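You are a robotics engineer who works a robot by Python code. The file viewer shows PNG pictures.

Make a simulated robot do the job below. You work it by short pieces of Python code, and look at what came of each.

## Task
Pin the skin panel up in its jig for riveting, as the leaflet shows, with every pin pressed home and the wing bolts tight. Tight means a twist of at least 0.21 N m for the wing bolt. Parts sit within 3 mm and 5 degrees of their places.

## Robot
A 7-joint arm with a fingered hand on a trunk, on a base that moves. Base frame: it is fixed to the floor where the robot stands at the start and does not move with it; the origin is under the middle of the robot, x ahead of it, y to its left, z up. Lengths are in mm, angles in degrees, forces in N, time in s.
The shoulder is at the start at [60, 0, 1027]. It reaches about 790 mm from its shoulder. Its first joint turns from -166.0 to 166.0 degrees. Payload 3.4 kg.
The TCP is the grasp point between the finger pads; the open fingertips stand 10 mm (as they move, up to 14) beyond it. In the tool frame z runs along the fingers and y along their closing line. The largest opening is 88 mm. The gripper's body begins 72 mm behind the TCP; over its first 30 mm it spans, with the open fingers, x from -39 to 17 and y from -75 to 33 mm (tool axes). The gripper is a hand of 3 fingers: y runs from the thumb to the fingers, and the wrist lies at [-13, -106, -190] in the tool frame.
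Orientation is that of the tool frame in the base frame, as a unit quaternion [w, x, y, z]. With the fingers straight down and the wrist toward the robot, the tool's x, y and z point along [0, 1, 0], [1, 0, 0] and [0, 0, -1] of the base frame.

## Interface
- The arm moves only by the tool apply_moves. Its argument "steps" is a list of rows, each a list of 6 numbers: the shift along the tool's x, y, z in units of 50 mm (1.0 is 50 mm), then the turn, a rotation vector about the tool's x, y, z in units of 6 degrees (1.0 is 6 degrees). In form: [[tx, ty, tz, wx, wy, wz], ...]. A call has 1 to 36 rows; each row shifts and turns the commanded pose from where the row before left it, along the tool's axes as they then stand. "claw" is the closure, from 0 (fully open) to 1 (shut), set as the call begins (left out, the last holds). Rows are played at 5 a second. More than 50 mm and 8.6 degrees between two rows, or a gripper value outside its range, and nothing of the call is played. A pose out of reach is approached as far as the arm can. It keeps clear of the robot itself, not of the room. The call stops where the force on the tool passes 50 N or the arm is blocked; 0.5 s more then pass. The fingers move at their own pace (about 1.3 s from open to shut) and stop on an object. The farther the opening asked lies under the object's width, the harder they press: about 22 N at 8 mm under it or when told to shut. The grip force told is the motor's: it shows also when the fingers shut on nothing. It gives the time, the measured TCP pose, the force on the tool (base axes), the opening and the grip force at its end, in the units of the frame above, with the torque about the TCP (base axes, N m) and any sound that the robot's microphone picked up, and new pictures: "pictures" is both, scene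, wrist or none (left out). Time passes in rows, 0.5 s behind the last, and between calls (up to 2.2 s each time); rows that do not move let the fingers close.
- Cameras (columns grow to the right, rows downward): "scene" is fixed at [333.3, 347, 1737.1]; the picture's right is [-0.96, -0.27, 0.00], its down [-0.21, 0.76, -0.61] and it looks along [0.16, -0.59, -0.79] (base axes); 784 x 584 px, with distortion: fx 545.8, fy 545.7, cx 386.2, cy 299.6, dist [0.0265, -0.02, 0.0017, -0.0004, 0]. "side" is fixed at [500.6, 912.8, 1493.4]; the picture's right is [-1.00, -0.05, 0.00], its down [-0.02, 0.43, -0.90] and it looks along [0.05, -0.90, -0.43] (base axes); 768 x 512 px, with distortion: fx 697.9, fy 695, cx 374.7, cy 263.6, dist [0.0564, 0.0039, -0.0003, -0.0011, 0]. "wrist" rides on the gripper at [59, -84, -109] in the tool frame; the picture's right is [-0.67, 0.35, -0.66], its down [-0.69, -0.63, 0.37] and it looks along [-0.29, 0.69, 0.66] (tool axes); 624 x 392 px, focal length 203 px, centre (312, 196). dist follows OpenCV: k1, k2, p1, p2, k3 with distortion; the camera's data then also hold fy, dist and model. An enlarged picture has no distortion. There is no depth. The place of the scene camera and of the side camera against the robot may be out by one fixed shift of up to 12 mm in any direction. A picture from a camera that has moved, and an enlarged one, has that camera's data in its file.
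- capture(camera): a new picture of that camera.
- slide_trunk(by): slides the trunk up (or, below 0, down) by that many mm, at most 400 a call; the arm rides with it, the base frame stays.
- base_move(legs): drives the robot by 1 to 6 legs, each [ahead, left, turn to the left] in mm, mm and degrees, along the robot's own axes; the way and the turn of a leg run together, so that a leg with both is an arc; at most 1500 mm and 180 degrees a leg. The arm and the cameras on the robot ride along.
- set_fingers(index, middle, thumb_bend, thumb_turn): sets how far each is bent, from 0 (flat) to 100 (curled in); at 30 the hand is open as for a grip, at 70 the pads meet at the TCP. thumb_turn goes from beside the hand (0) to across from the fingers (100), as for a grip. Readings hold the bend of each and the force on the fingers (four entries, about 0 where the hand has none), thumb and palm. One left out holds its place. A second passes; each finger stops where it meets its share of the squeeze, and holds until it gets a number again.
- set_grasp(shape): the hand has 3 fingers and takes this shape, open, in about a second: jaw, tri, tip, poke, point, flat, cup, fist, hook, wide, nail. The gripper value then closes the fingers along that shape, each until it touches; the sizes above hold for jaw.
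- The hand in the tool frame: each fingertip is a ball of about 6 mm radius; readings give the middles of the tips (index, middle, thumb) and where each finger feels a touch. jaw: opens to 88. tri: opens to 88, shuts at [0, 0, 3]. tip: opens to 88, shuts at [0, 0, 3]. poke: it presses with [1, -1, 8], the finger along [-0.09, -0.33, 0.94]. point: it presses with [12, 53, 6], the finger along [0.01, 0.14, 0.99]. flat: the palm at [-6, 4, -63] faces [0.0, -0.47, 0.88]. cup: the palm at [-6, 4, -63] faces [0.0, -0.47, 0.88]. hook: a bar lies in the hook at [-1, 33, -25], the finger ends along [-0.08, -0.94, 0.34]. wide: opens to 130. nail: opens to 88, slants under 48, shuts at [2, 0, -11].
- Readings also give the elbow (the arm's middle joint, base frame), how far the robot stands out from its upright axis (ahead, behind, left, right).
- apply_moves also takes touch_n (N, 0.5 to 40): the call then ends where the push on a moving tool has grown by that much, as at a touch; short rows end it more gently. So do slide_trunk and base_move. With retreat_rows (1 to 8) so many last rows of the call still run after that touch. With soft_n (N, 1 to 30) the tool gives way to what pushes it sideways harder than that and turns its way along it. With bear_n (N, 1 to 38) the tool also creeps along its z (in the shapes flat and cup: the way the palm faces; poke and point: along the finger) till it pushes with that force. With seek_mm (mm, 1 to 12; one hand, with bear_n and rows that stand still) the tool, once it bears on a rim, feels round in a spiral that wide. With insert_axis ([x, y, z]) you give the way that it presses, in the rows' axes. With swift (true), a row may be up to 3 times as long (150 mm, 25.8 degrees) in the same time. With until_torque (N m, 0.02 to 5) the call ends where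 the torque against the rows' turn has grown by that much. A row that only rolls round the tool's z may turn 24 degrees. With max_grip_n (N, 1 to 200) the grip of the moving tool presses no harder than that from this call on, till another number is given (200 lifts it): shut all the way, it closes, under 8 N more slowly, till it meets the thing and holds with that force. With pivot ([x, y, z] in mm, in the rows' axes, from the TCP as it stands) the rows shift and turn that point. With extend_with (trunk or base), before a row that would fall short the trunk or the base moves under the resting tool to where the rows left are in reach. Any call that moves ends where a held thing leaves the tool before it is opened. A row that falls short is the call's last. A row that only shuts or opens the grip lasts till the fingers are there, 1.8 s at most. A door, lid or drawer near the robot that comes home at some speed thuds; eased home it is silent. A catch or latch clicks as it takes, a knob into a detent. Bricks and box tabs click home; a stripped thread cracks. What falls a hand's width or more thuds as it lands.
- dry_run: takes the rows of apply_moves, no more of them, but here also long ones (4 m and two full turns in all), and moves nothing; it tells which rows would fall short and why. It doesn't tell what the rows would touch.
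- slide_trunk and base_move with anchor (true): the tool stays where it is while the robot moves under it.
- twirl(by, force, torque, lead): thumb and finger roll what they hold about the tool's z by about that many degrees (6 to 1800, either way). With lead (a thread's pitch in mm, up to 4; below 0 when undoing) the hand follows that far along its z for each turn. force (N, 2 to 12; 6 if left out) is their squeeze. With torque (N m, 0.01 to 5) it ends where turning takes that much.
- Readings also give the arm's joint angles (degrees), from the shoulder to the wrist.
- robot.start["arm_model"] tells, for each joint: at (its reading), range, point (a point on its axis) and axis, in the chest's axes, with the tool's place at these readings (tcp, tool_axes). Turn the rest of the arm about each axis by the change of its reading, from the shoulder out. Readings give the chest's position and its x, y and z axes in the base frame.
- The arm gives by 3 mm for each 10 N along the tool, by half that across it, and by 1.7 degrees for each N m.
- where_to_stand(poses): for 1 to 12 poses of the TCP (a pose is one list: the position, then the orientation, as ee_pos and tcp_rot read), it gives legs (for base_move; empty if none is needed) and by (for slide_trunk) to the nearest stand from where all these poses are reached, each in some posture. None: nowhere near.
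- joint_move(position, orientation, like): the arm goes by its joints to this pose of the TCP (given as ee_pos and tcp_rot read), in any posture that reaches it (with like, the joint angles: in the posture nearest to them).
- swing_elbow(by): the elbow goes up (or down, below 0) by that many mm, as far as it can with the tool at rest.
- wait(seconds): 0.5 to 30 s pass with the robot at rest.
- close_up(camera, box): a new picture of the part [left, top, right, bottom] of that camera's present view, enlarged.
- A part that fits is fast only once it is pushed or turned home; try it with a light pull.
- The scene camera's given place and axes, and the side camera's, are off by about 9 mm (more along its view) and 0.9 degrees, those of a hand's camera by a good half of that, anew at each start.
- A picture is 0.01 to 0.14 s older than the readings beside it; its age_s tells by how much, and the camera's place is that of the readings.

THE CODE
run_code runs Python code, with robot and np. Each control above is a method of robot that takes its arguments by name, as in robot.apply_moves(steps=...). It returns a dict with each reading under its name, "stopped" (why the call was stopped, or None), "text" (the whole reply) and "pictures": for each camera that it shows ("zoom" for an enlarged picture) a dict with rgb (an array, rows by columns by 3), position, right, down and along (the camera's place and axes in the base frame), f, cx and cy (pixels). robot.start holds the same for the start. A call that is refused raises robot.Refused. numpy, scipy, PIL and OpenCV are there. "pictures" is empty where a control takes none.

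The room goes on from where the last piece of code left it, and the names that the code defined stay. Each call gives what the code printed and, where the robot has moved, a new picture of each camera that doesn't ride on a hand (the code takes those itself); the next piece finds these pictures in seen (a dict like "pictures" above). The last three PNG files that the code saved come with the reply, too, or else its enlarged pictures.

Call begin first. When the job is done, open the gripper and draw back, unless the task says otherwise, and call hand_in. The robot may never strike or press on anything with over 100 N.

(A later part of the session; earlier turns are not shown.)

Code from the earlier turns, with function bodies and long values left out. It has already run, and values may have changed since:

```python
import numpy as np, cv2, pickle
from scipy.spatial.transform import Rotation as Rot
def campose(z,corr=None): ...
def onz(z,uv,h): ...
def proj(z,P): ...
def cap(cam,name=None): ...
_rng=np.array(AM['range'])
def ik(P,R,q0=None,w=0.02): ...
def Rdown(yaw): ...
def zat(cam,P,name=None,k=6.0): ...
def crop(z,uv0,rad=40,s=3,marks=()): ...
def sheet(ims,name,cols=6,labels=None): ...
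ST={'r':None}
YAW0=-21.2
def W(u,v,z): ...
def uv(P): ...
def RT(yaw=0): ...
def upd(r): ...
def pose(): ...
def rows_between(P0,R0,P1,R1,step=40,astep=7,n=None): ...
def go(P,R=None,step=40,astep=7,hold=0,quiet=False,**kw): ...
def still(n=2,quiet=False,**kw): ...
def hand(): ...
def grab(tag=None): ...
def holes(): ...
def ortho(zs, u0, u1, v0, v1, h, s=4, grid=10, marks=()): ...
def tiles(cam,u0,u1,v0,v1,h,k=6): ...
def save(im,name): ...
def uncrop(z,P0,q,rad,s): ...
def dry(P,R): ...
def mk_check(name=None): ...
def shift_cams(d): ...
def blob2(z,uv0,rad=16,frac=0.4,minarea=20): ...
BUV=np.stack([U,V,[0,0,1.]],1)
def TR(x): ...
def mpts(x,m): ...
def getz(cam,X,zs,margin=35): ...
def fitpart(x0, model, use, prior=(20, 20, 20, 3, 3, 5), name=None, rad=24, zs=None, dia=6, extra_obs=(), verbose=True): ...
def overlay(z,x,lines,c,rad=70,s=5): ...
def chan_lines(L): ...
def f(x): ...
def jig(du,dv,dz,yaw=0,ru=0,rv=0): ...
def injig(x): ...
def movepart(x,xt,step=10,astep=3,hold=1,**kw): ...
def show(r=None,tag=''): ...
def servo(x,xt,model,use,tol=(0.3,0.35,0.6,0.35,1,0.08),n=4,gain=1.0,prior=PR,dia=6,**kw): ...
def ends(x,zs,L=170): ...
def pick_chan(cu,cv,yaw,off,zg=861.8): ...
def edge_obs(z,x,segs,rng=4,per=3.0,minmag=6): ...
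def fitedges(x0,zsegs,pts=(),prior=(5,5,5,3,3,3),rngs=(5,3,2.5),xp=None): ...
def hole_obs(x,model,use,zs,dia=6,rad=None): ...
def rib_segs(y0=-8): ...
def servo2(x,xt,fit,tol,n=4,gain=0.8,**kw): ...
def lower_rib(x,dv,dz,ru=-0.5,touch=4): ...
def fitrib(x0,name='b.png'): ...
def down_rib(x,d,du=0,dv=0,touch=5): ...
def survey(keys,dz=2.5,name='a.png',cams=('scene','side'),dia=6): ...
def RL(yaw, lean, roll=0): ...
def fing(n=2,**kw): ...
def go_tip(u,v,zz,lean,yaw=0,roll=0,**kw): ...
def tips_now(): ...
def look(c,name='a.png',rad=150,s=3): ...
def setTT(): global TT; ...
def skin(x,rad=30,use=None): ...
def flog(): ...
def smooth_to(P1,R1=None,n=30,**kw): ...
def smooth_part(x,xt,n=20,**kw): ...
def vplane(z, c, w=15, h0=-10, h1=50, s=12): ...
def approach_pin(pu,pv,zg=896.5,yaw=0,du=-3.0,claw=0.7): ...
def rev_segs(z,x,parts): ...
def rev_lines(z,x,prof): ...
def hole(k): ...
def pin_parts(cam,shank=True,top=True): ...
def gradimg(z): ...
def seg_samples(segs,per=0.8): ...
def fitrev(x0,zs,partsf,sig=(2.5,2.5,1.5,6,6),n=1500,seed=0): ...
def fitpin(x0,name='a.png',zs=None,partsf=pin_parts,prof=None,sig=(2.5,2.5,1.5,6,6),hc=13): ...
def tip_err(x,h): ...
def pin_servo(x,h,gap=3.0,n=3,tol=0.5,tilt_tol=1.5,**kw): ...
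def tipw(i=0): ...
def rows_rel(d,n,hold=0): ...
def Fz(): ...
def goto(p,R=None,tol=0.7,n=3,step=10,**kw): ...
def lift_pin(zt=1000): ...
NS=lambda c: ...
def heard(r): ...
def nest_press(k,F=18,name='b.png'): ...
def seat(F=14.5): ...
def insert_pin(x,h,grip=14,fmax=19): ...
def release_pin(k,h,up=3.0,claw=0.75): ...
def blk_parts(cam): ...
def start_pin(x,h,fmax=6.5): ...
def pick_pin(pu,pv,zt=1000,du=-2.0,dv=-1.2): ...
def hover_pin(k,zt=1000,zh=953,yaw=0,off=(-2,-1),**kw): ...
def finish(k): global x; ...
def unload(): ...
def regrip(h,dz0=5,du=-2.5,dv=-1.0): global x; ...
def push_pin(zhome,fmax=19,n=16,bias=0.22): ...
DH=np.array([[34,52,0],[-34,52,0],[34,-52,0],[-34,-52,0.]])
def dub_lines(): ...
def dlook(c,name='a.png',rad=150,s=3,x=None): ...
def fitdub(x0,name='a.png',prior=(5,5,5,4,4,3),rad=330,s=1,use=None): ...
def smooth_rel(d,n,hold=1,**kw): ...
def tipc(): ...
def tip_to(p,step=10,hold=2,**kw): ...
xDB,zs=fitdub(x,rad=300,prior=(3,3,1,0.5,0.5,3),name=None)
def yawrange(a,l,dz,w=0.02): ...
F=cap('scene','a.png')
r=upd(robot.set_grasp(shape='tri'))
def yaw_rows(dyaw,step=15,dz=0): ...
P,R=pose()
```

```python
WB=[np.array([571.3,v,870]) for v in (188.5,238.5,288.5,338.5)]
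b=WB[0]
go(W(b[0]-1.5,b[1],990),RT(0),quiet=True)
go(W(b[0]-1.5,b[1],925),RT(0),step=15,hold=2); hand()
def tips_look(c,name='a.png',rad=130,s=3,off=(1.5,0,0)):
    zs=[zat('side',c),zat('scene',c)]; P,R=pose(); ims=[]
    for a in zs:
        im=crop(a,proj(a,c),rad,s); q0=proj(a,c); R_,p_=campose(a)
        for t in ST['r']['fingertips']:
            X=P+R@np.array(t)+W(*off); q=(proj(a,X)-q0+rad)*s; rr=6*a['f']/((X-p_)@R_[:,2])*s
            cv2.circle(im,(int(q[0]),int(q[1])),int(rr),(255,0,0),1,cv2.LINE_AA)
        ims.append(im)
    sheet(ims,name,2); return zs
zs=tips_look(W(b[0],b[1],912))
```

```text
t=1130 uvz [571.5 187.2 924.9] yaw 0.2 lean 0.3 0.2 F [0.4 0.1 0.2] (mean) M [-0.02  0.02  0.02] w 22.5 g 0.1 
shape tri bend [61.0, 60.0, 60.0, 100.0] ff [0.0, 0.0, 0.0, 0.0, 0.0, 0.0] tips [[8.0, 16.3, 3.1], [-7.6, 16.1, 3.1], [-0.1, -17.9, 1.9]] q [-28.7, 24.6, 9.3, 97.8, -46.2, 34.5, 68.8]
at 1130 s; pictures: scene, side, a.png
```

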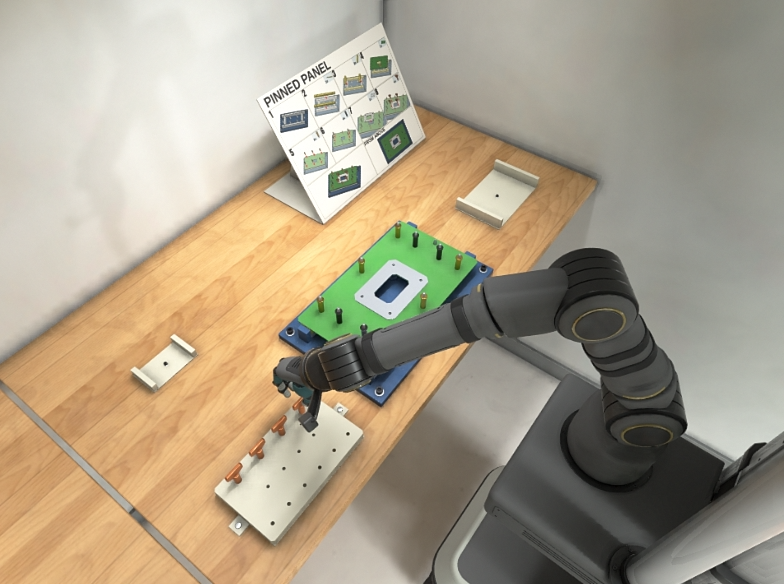

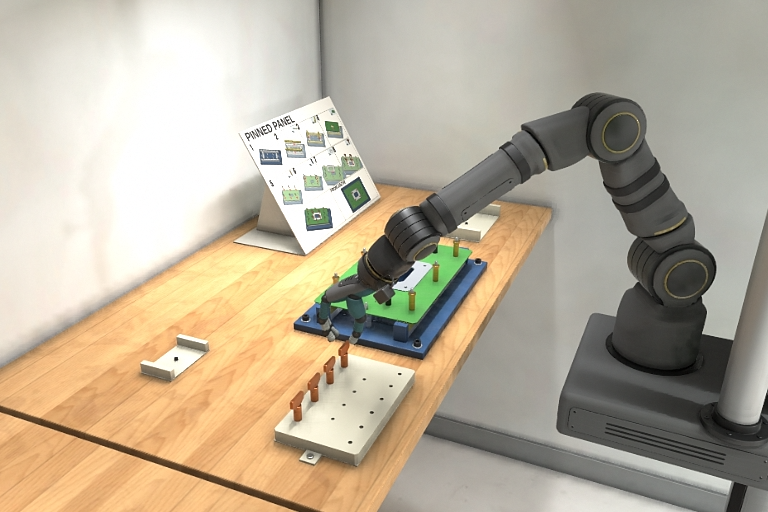

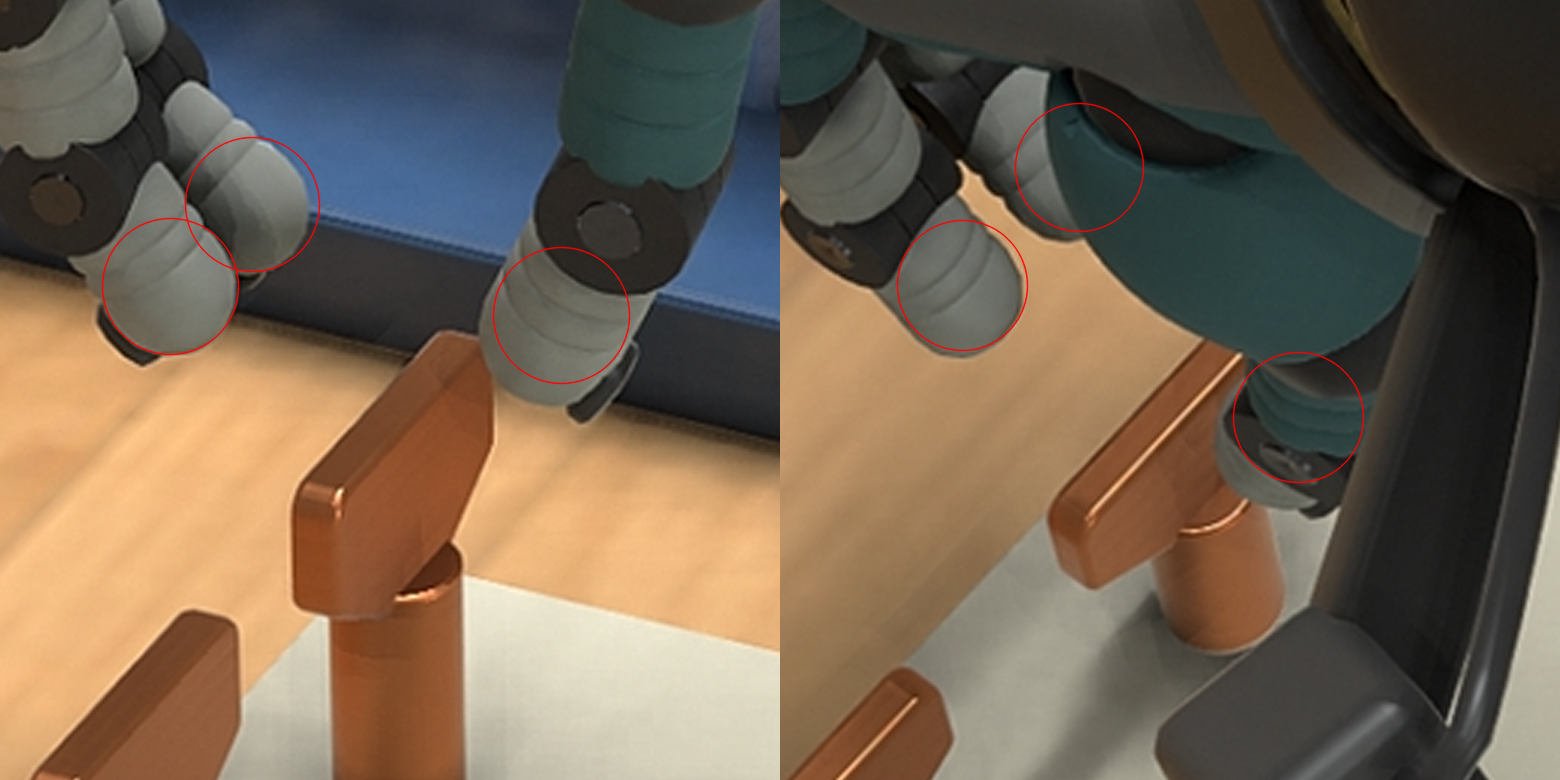

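```python
OFF=np.array([1.8,1.0,0])
def fitgen(x0,zs,segsf,sig=(2.5,2.5,1.5,6,6,6),n=1500,seed=0):
    x0=np.array(x0,float); S=[]; sig=np.array(sig,float)
    for z in zs:
        M,D=seg_samples(segsf(z,x0)); q=proj(z,mpts(x0,M)); d=proj(z,mpts(x0,M+D*0.1))-q; d/=np.linalg.norm(d,axis=1)[:,None]
        gx,gy=gradimg(z); R_,p_=campose(z); S.append((z,M,np.stack([-d[:,1],d[:,0]],1),gx,gy,R_,p_))
    def score(Y):
        Rm=BUV@(Rot.from_euler('xy',Y[:,3:5],degrees=True)*Rot.from_euler('z',Y[:,5:6],degrees=True)).as_matrix(); t=Y[:,:3]@BUV.T; tot=0
        for z,M,nn,gx,gy,R_,p_ in S:
            c=(np.einsum('nij,mj->nmi',Rm,M)+t[:,None]-p_)@R_
            qx=(c[...,0]/c[...,2]*z['f']+z['cx']).astype(np.float32); qy=(c[...,1]/c[...,2]*z['f']+z['cy']).astype(np.float32)
            g=cv2.remap(gx,qx,qy,cv2.INTER_CUBIC)*nn[None,:,0,None]+cv2.remap(gy,qx,qy,cv2.INTER_CUBIC)*nn[None,:,1,None]
            tot=tot+np.log1p(np.linalg.norm(g,axis=2)/4).mean(1)
        return tot/len(S)-0.01*(((Y-y0)/sig)**2).sum(1)
    e=Rot.from_euler('xyz',x0[3:],degrees=True).as_euler('zxy',degrees=True); y0=np.r_[x0[:3],e[1],e[2],e[0]]
    rs=np.random.RandomState(seed); Y=y0+rs.randn(n*10,6)*sig*0.8; sc=np.concatenate([score(Y[i:i+3000]) for i in range(0,len(Y),3000)])
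    for s_ in (0.35,0.25,0.17,0.1,0.05,0.025):
        top=Y[np.argsort(-sc)[:40]]; Y=np.r_[top,top[rs.randint(0,40,n*2)]+rs.randn(n*2,6)*sig*s_]; sc=score(Y)
    top=np.argsort(-sc)[:20]; y=Y[top].mean(0)
    return np.r_[y[:3],(Rot.from_euler('xy',y[3:5],degrees=True)*Rot.from_euler('z',y[5],degrees=True)).as_euler('xyz',degrees=True)],sc[top[0]]
WT=2.2
WPOLY=np.array([[-5,24],[-16,28.5],[-16,38],[-14,40],[14,40],[16,38],[16,28.5],[5,24]],float)
BOLT=[(-16,0.7),(-12,2.3),(0,2.3),(0,5.5),(24,5.5),(24,2)]
def wing_lines(): return [np.c_[np.full(len(WPOLY),s*WT),WPOLY] for s in (1,-1)]
def bolt_segs(z,x,shank=True,wing=True):
    p=[('cyl',0.8,17 if z['cam']=='side' else 9,5.5,5.5),('arc',0.15,5.45,-75,75)]
    if shank: p+=[('cyl',BOLT[1][0]+0.5,-4 if z['cam']=='side' else -7,BOLT[1][1],BOLT[1][1])]
    S=rev_segs(z,x,p)
    if wing:
        R,t=TR(x); R_,p_=campose(z); d=R.T@(p_-t); sx,sy=np.sign(d[0]),np.sign(d[1])
        S+=[((-sx*WT,-13,39.9),(-sx*WT,13,39.9)),((-sx*WT,sy*15.9,29),(-sx*WT,sy*15.9,37.5)),((sx*WT,-sy*15.9,29),(sx*WT,-sy*15.9,37.5)),((-WT,sy*15.9,28.6),(WT,sy*15.9,28.6)),((-WT,-sy*15,39.5),(WT,-sy*15,39.5))]
    return S
def fitbolt(x0,name='a.png',shank=True,wing=True,sig=(2.5,2.5,1.5,6,6,5),zs=None,hc=12):
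    c=mpts(x0,[0,0,hc]); zs=zs or [zat('side',c),zat('scene',c)]
    x,s=fitgen(x0,zs,lambda z,x:bolt_segs(z,x,shank,wing),sig)
    if name: sheet([overlay(z,x,rev_lines(z,x,BOLT)+wing_lines(),mpts(x,[0,0,hc]),112,4) for z in zs],name,2)
    return x,s,zs
xb,s,_=fitbolt(np.r_[WB[1],0,0,0],name='b.png',shank=False,sig=(1,1,1,2,2,3)); print(xb.round(2),s)
tg=np.array([b[0]-OFF[0],b[1]-OFF[1],904.5])
r=go(W(tg[0],tg[1],906),RT(0),step=4,touch_n=3,quiet=True)
go(W(*tg),RT(0),step=2,hold=2)
r=still(7,claw=1.0,max_grip_n=6); hand(); print(r.get('touch'))
r=still(3,claw=1.0,max_grip_n=12); hand(); print(r.get('touch'))
r=upd(robot.apply_moves(steps=rows_rel([0,0,12],4)+rows_rel([0,0,24],3,2))); show(); hand()
x,s,zs=fitbolt(np.r_[b+[0,0,36],0,0,0]); print(x.round(2),s)
```

```text
[571.12 238.39 869.52   0.7    0.6    0.96] 1.9612919062693035
 t=1132 uvz [569.1 188.7 903.8] yaw -0.3 lean -0.1 -0.1 F [-0.   0.1  0.3] (mean) M [ 0.02  0.02 -0.01] w 22.5 g 0.0 
 t=1134 uvz [569.3 188.1 904.3] yaw -0.3 lean 0.0 -0.2 F [ 0.5 -0.1 -0.1] (mean) M [-0.01 -0.03 -0.01] w 1.0 g 6.3 
shape tri bend [70.0, 68.0, 69.0, 100.0] ff [2.8, 4.3, 0.1, 0.0, 6.0, 0.1] tips [[6.7, 4.6, 4.3], [-6.1, 6.8, 4.4], [-0.5, -8.0, 2.8]] q [-30.5, 26.7, 7.5, 98.8, -48.9, 32.7, 72.8]
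[[6.6, 1.0, 4.5], [-4.7, 3.9, 8.9], [1.0, -3.9, 2.0]]
 t=1135 uvz [569.3 188.2 904.3] yaw -0.3 lean 0.0 -0.2 F [ 1.  -0.3 -0.2] (mean) M [ 0.03 -0.01 -0.02] w 0.0 g 11.9 
shape tri bend [69.0, 70.0, 70.0, 100.0] ff [5.8, 5.9, 0.0, 0.0, 10.9, 0.0] tips [[7.0, 5.7, 3.8], [-7.4, 5.8, 3.7], [1.0, -6.7, 2.5]] q [-30.5, 26.7, 7.5, 98.8, -48.9, 32.7, 72.8]
[[7.2, 1.8, 4.3], [-7.1, 3.3, 5.9], [0.0, -2.4, 1.7]]
 t=1137 uvz [569.6 189.4 937.7] yaw -0.3 lean -0.1 -0.1 F [-0.1 -0.1 -0.2] (mean) M [0.01 0.04 0.02] w 0.0 g 11.7 
shape tri bend [69.0, 70.0, 70.0, 100.0] ff [6.3, 5.7, 0.1, 0.1, 12.0, 0.1] tips [[7.0, 5.7, 3.8], [-7.4, 5.8, 3.7], [1.0, -6.7, 2.5]] q [-28.5, 23.4, 10.0, 96.7, -44.0, 37.0, 66.6]
[568.7  187.49 903.9   -1.18   2.53  -1.32] 1.5533900458199648
at 1137 s; pictures: scene, side, b.png, a.png
```

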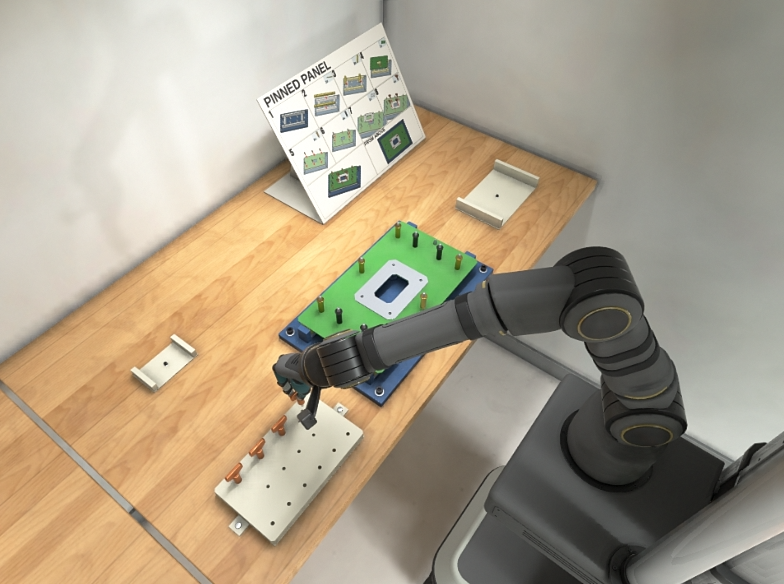

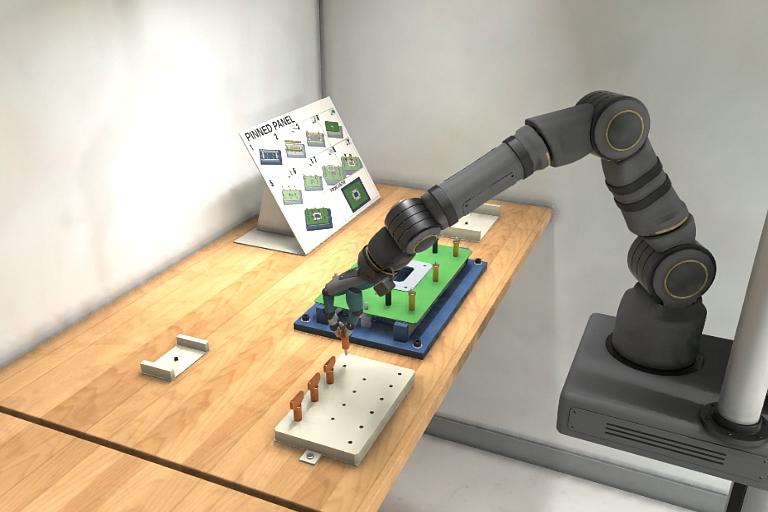

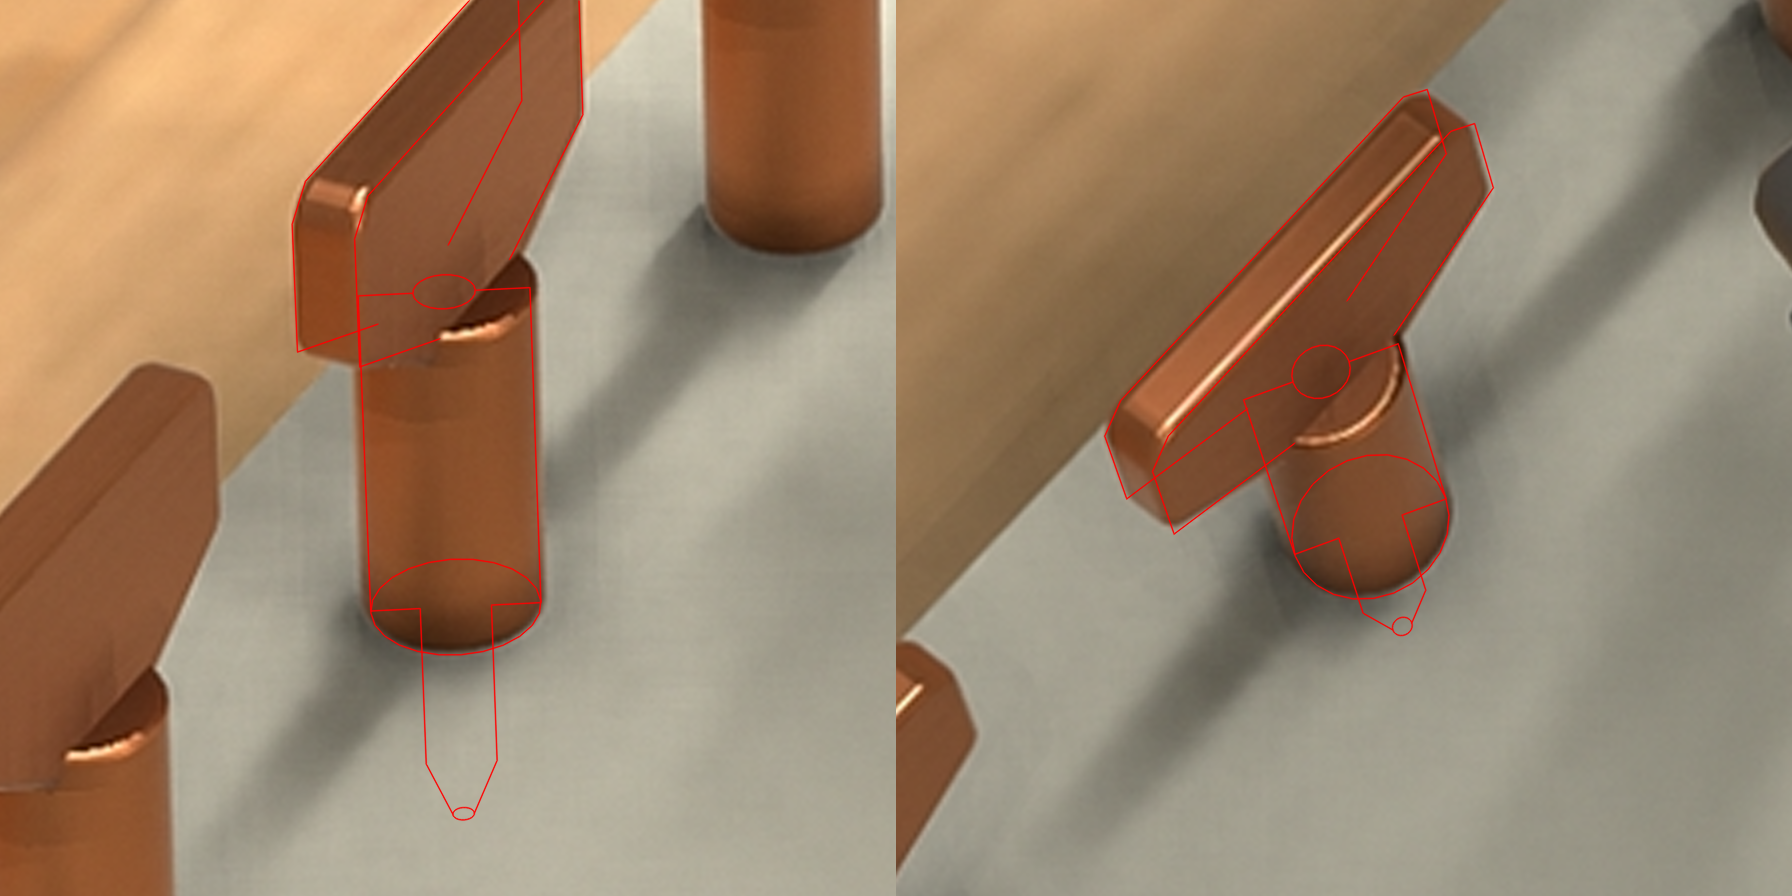

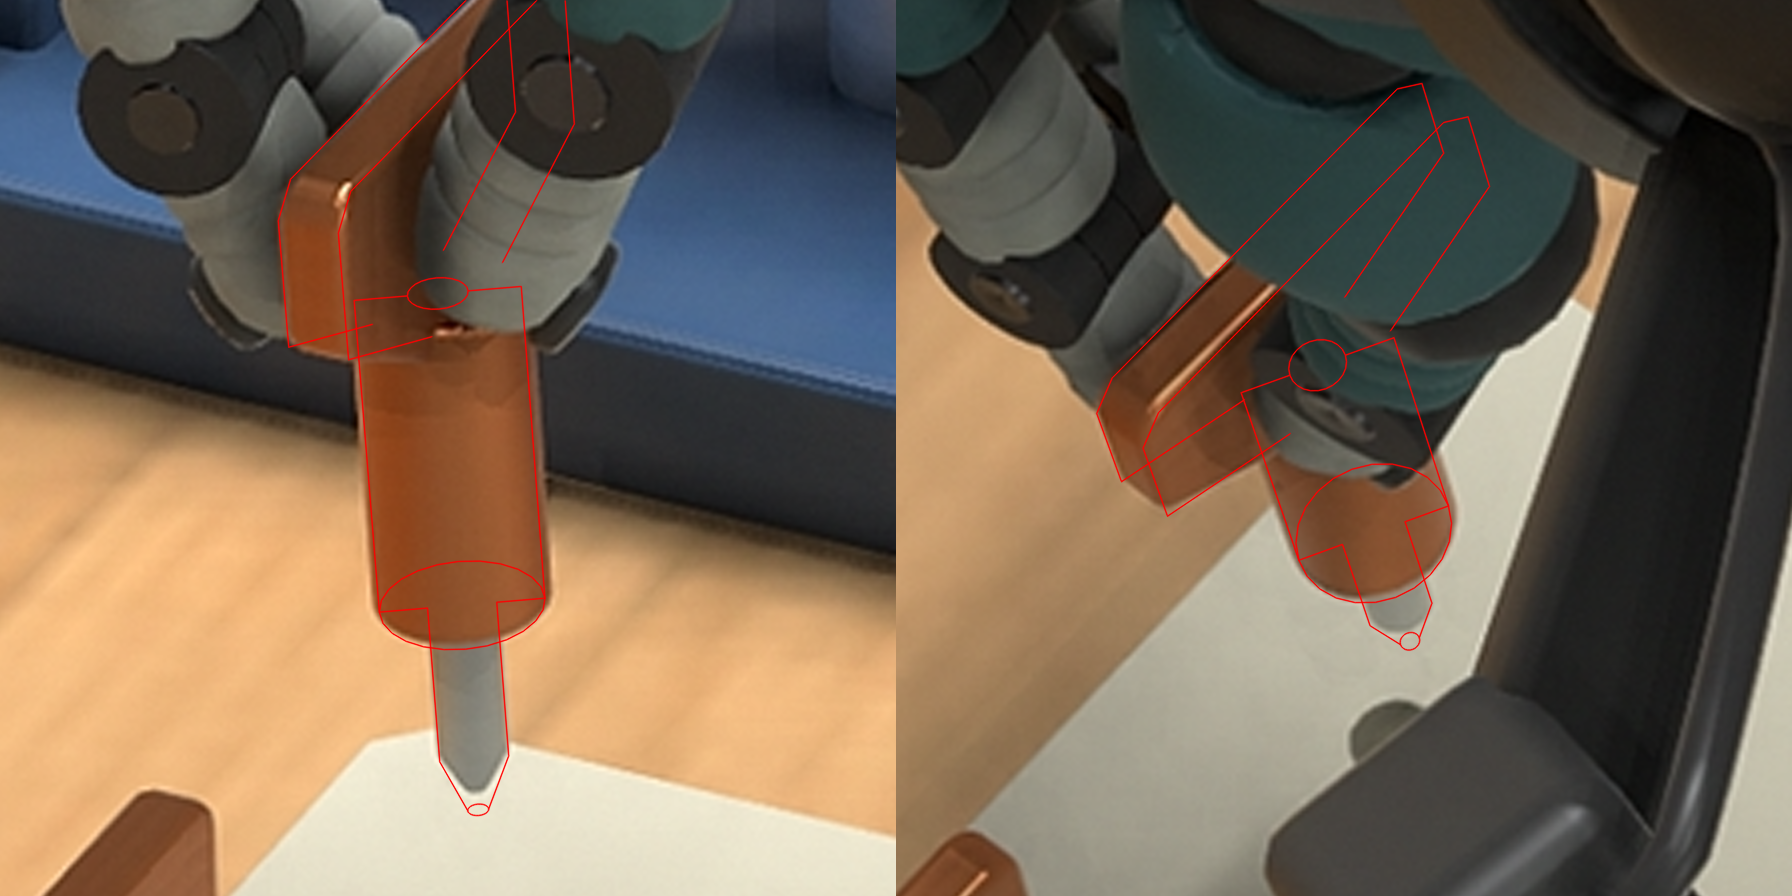

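```python
BOLT=[(-14,0.7),(-11,2.3),(0,2.3),(0,5.75),(24,5.75),(24,2)]
WPOLY=np.array([[-5,24],[-16,29],[-16,38],[-14,40],[14,40],[16,38],[16,29],[5,24]],float)
def bolt_segs(z,x,shank=True,wing=True):
    p=[('cyl',0.8,17 if z['cam']=='side' else 9,5.75,5.75),('arc',0.15,5.65,-75,75)]
    if shank: p+=[('cyl',-10.5,-4 if z['cam']=='side' else -7,2.3,2.3),('cyl',-13.5,-11.3,1.0,2.15)]
    S=rev_segs(z,x,p)
    if wing:
        R,t=TR(x); R_,p_=campose(z); d=R.T@(p_-t); sx,sy=np.sign(d[0]),np.sign(d[1])
        S+=[((-sx*WT,-13,39.8),(-sx*WT,13,39.8)),((-sx*WT,sy*15.8,29.5),(-sx*WT,sy*15.8,37.5)),((sx*WT,-sy*15.8,29.5),(sx*WT,-sy*15.8,37.5)),((-WT,sy*15.8,29.1),(WT,sy*15.8,29.1))]
    return S
def bhole(k):
    i=('P1','P2','P3','P4').index(k); a=uv(mpts(xDB,DH[i])); b=hole(k); return np.r_[(a[:2]+b[:2])/2,b[2]+2.1]
def btip(x,h): return uv(mpts(x,[0,0,-14]))-h
def bolt_servo(x,h,gap=2.5,n=3,tol=0.6,tilt_tol=1.5):
    xt=np.array([h[0],h[1],h[2]+14+gap,0,0,x[5]])
    for i in range(n):
        xt[5]=x[5]; r=movepart(x,xt,quiet=True,step=5,astep=2); x,s,zs=fitbolt(xt); te=btip(x,h)
        print('tip err',te.round(2),'tilt',x[3:6].round(1),'score %.2f'%s,r['stopped'] or '')
        if r['stopped'] or (np.hypot(*te[:2])<tol and np.hypot(*x[3:5])<tilt_tol): break
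    return x
def hover_bolt(k,yaw=0):
    h=bhole(k); P=uv(pose()[0])
    go(W(P[0],P[1],1005),quiet=True,step=25)
    go(W(h[0]-1,h[1]-1,1005),RT(yaw),step=30,quiet=True)
    go(W(h[0]-1,h[1]-1,960),RT(yaw),step=15,hold=2)
    P=uv(pose()[0]); x,s,zs=fitbolt(np.array([P[0]+0.5,P[1]+0.5,P[2]-34,0,1,yaw])); print('bolt',x.round(2),'score %.2f'%s,btip(x,h).round(2)); hand()
    return x,h
x,h=hover_bolt('P3')
x=bolt_servo(x,h); show()
```

```text
t=1142 uvz [ 629.3 -162.   960.4] yaw -0.2 lean -0.2 -0.1 F [ 0.1  0.2 -0.6] (mean) M [ 0.01 -0.01  0.02] w 0.0 g 11.7 
bolt [ 628.6  -161.13  926.25   -0.05    1.34    1.39] score 1.65 [-3.15 -1.9  11.21]
shape tri bend [70.0, 70.0, 70.0, 100.0] ff [6.2, 5.6, 0.0, 0.1, 11.7, 0.0] tips [[7.7, 4.9, 2.4], [-7.4, 5.8, 3.7], [1.0, -6.7, 2.5]] q [21.7, 20.0, 9.7, 97.2, 11.1, 27.6, -22.4]
tip err [-1.39  1.01  3.1 ] tilt [1.4 1.1 1.4] score 1.61 
tip err [0.19 0.58 2.01] tilt [ 0.1 -0.   1.4] score 1.63 
tip err [0.18 0.46 2.19] tilt [0.  0.1 1.5] score 1.63 
 t=1144 uvz [ 630.3 -158.2  952.1] yaw -0.1 lean 2.0 -1.1 F [ 0.3 -0.2 -1. ]  M [-0.01  0.02 -0.01] w 0.7 g 12.2
at 1145 s; pictures: scene, side, a.png
```

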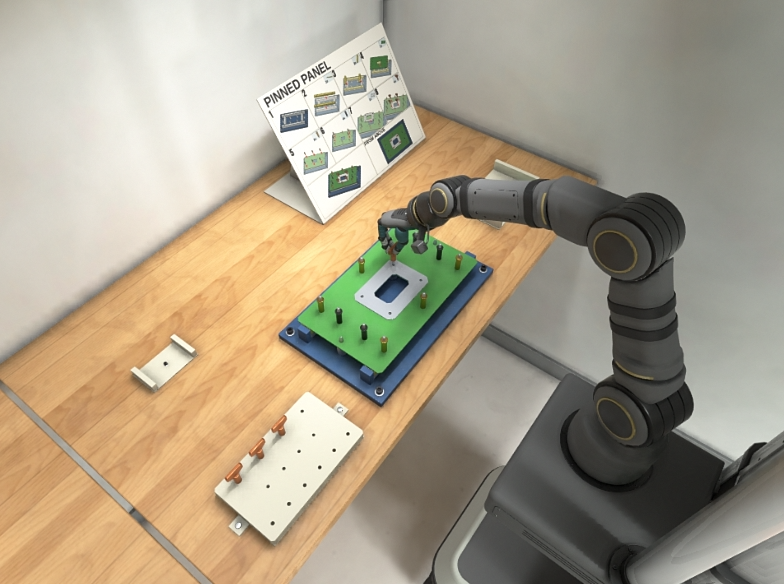

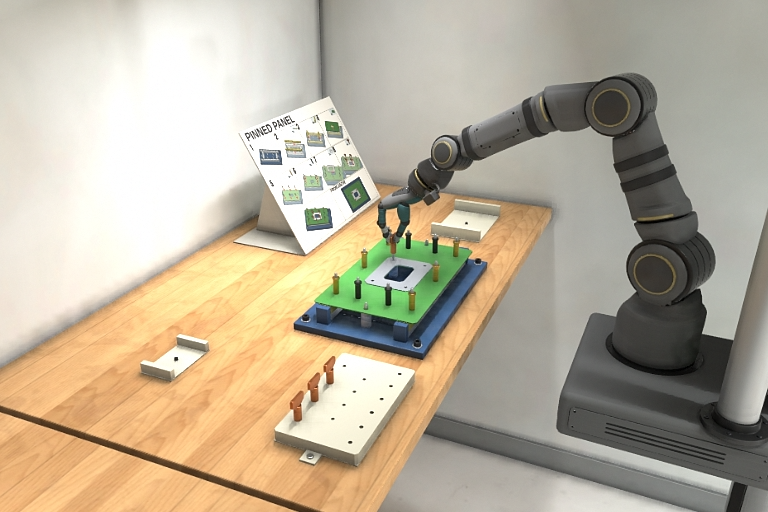

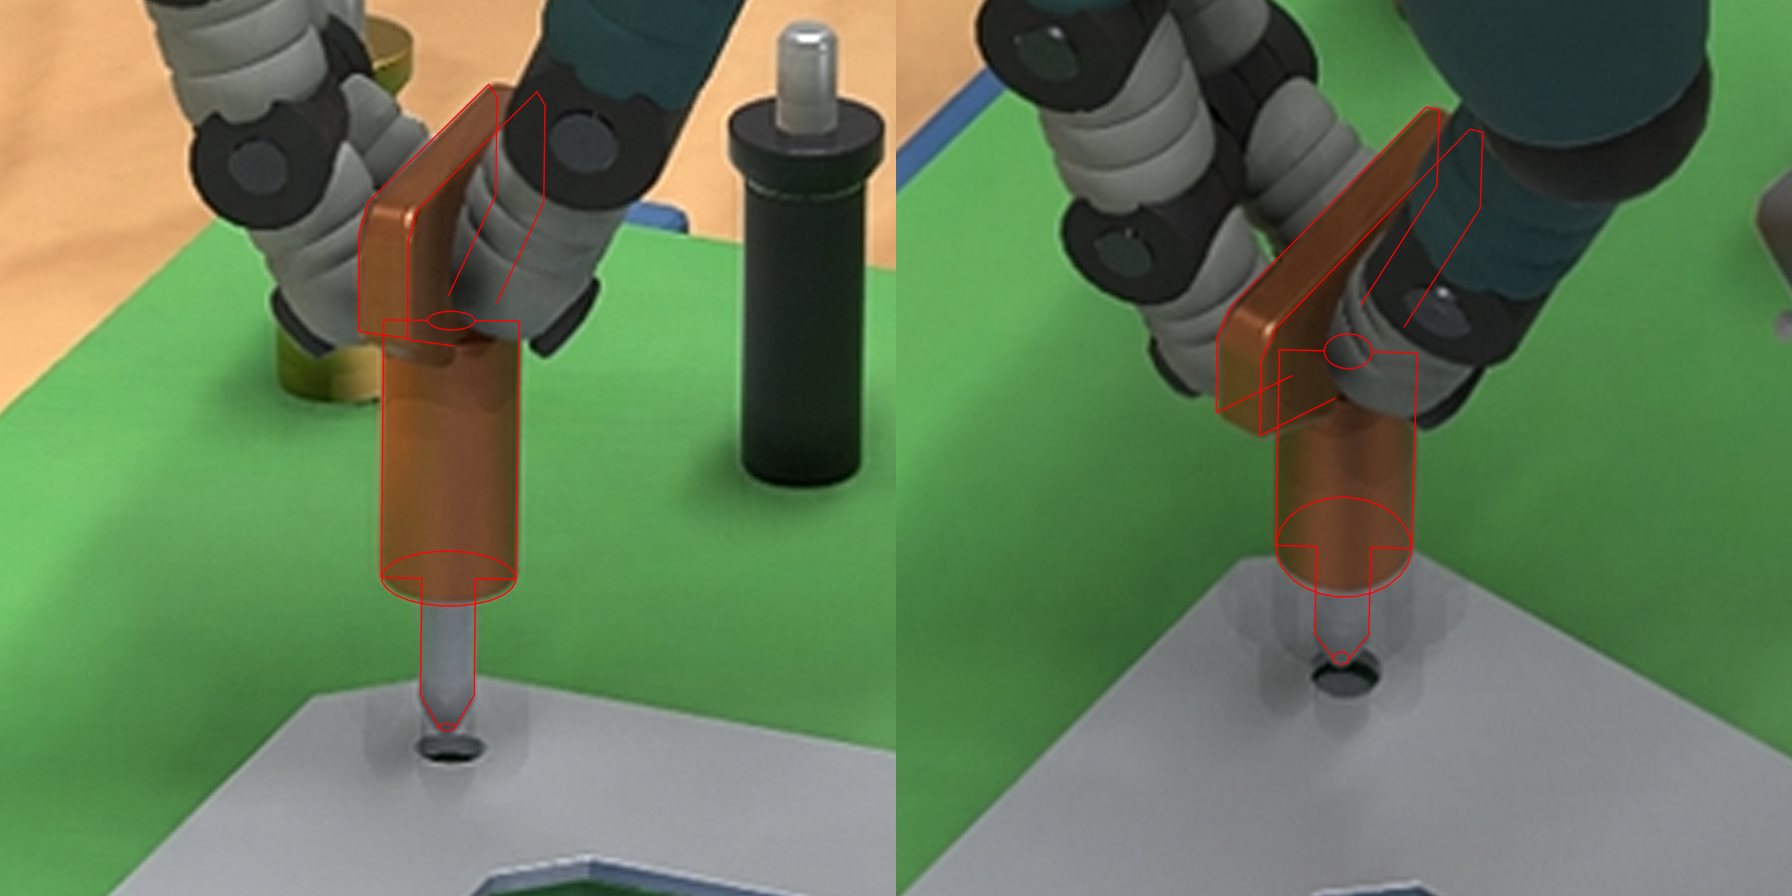

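```python
def lower_bolt(x,h):
    te=btip(x,h); d=x[2]-h[2]
    r=upd(robot.apply_moves(steps=rows_rel([-te[0]*0.7,-te[1]*0.7,-1.0],1)+rows_rel([0,0,-d+1],int(d/1.2)),touch_n=3)); show()
    r=still(6,bear_n=4); hand()
    x,s,zs=fitbolt(np.array([h[0],h[1],h[2]+5,0,0,x[5]]),shank=False,sig=(1.2,1.2,3,3,3,4)); print(x.round(2),'score %.2f'%s,'gap %.2f'%(x[2]-h[2]))
    return x
x=lower_bolt(x,h)
```

```text
t=1148 uvz [ 630.6 -158.4  938.1] yaw -0.1 lean 2.0 -1.1 F [-1.9  1.1  1. ]  M [ 0.02 -0.   -0.01] w 0.8 g 12.2 STOP:stopped in row 14: the force on the tool changed by as much as was asked; the commanded pose now lies on the row's line, as far along as the tool got
 t=1149 uvz [ 630.6 -158.6  938.1] yaw -0.2 lean 2.2 -1.2 F [-2.1  1.1  3.1] (mean) M [0.04 0.03 0.03] w 0.0 g 11.6 
shape tri bend [70.0, 70.0, 70.0, 100.0] ff [5.9, 5.3, 0.0, 0.0, 13.2, 0.0] tips [[7.3, 4.7, 3.1], [-6.6, 4.9, 3.5], [1.0, -6.8, 2.9]] q [22.0, 21.2, 10.6, 100.9, 11.9, 20.2, -24.3]
[ 631.95 -159.64  904.24   -0.11   -0.02    1.61] score 1.59 gap 3.19
at 1149 s; pictures: scene, side, a.png
```

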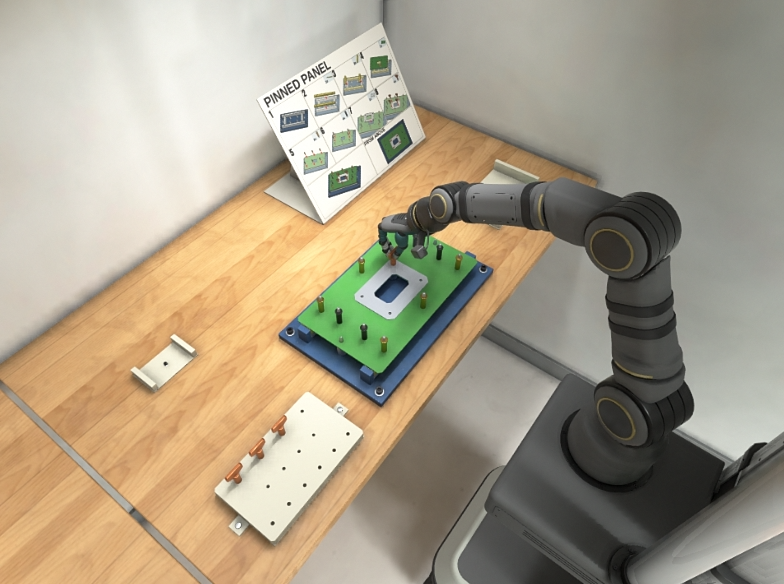

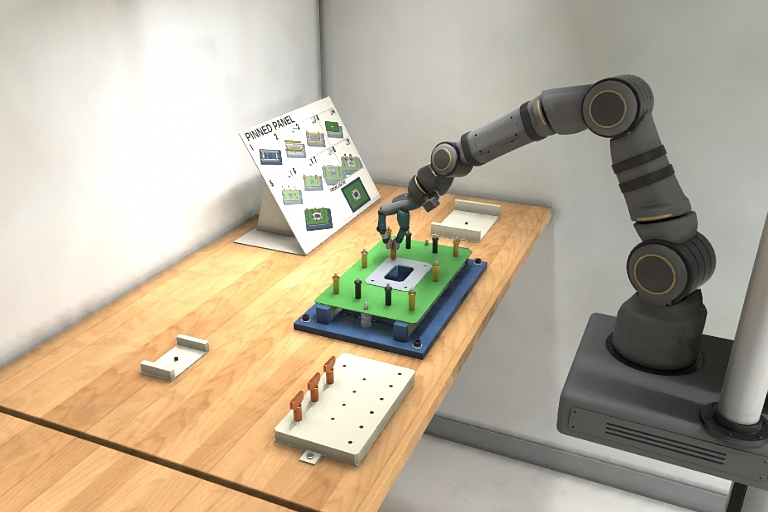

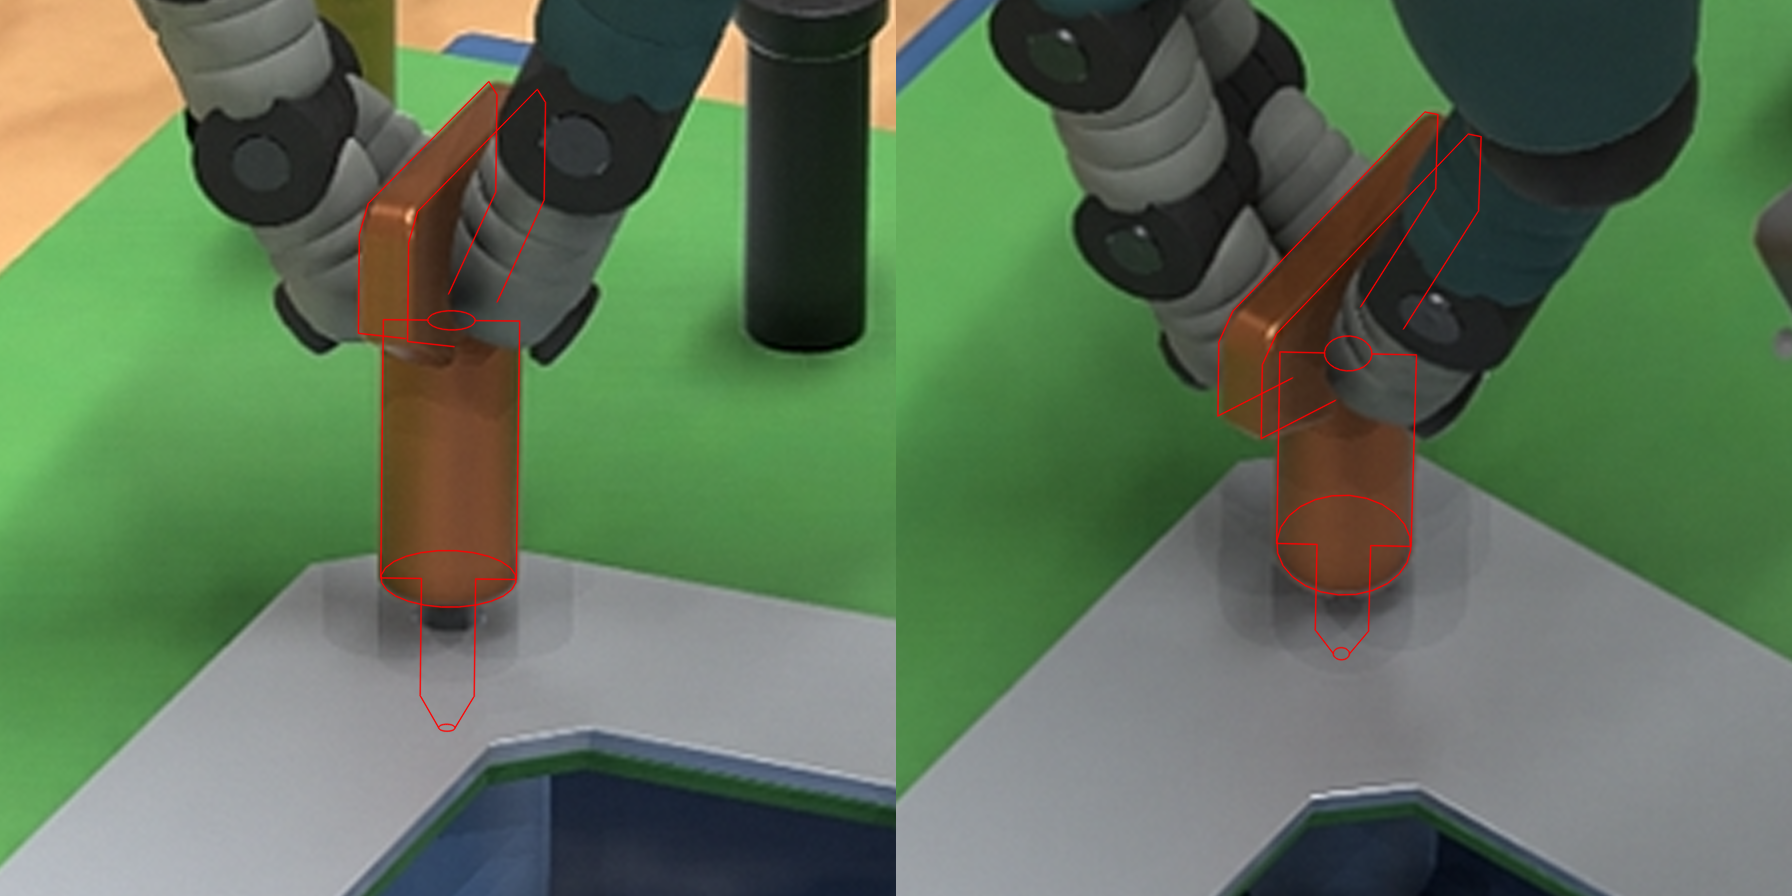

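```python
def cur_yaw():
    R=pose()[1]; return (np.degrees(np.arctan2(R[1,1],R[0,1]))-YAW0+180)%360-180
def turn_rows(dyaw,d=(0,0,0),step=7.5,hold=0):
    # turn about the world vertical through the TCP, with a world shift d spread over the rows
    P,R=pose(); n=max(1,int(np.ceil(abs(dyaw)/step))); ax=R.T@np.array([0,0,1.]); rows=[]; dR=Rot.from_rotvec(ax*np.radians(dyaw/n)).as_matrix()
    for i in range(n):
        rows.append([float(a) for a in np.r_[R.T@W(*d)/n/50,ax*dyaw/n/6]]); R=R@dR
    return rows+[[0]*6]*hold
def Mz(): return float(ST['r']['moment'][2])
def stroke(yaw_to,sub=30,fz=3.0,mlim=0.09,verbose=True):
    while cur_yaw()-yaw_to>3:
        F=Fz(); d=np.r_[np.clip(F[:2]*0.16,-1.2,1.2),np.clip((F[2]-fz)*0.25,-1,1)]
        dy=-min(sub,cur_yaw()-yaw_to)
        r=upd(robot.apply_moves(steps=turn_rows(dy,d,hold=2),until_torque=mlim))
        if verbose: print('  yaw %.0f'%cur_yaw(),uv(pose()[0]).round(1),'F',Fz().round(1),'Mz %.2f'%Mz(),r['finger forces'][:2],r['finger forces'][4],r['bend'][:3],heard(r),(r['stopped'] or '')[:90])
        if r['stopped'] or Mz()>mlim+0.02 or np.hypot(*Fz()[:2])>10: return False
    return True
for i in range(2):
    F=Fz(); upd(robot.apply_moves(steps=rows_rel([F[0]*0.2,F[1]*0.2,0],1,3))); show()
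ok=stroke(-90)
x,s,zs=fitbolt(np.array([h[0],h[1],h[2]+3,0,0,cur_yaw()+1.5]),shank=False,sig=(1.2,1.2,1.5,2,2,6)); print(x.round(2),'score %.2f'%s,'gap %.2f'%(x[2]-h[2]))
```

```text
t=1150 uvz [ 630.6 -158.6  938. ] yaw -0.2 lean 2.2 -1.2 F [-2.3  1.3  4.2] (mean) M [ 0.04 -0.01 -0.01] w 0.0 g 12.2 
 t=1151 uvz [ 630.6 -158.6  938. ] yaw -0.2 lean 2.2 -1.2 F [-1.7  1.2  3.9] (mean) M [0.02 0.02 0.05] w 0.0 g 11.7 
  yaw -30 [ 630.2 -158.4  938.3] F [ 0.2 -1.2  3.1] Mz 0.01 [5.6, 9.9] 12.3 [70.0, 70.0, 70.0] [] 
  yaw -60 [ 631.  -160.4  939. ] F [ 0.9 -2.3  5.1] Mz 0.05 [5.7, 13.9] 10.9 [70.0, 69.0, 69.0] [] 
  yaw -90 [ 631.4 -160.4  938.8] F [ 2.6 -2.3  3.2] Mz 0.02 [6.0, 7.1] 11.2 [68.0, 69.0, 69.0] [] 
[ 631.81 -159.29  904.23    0.15    0.71  -87.66] score 1.23 gap 3.19
at 1155 s; pictures: scene, side, a.png
```

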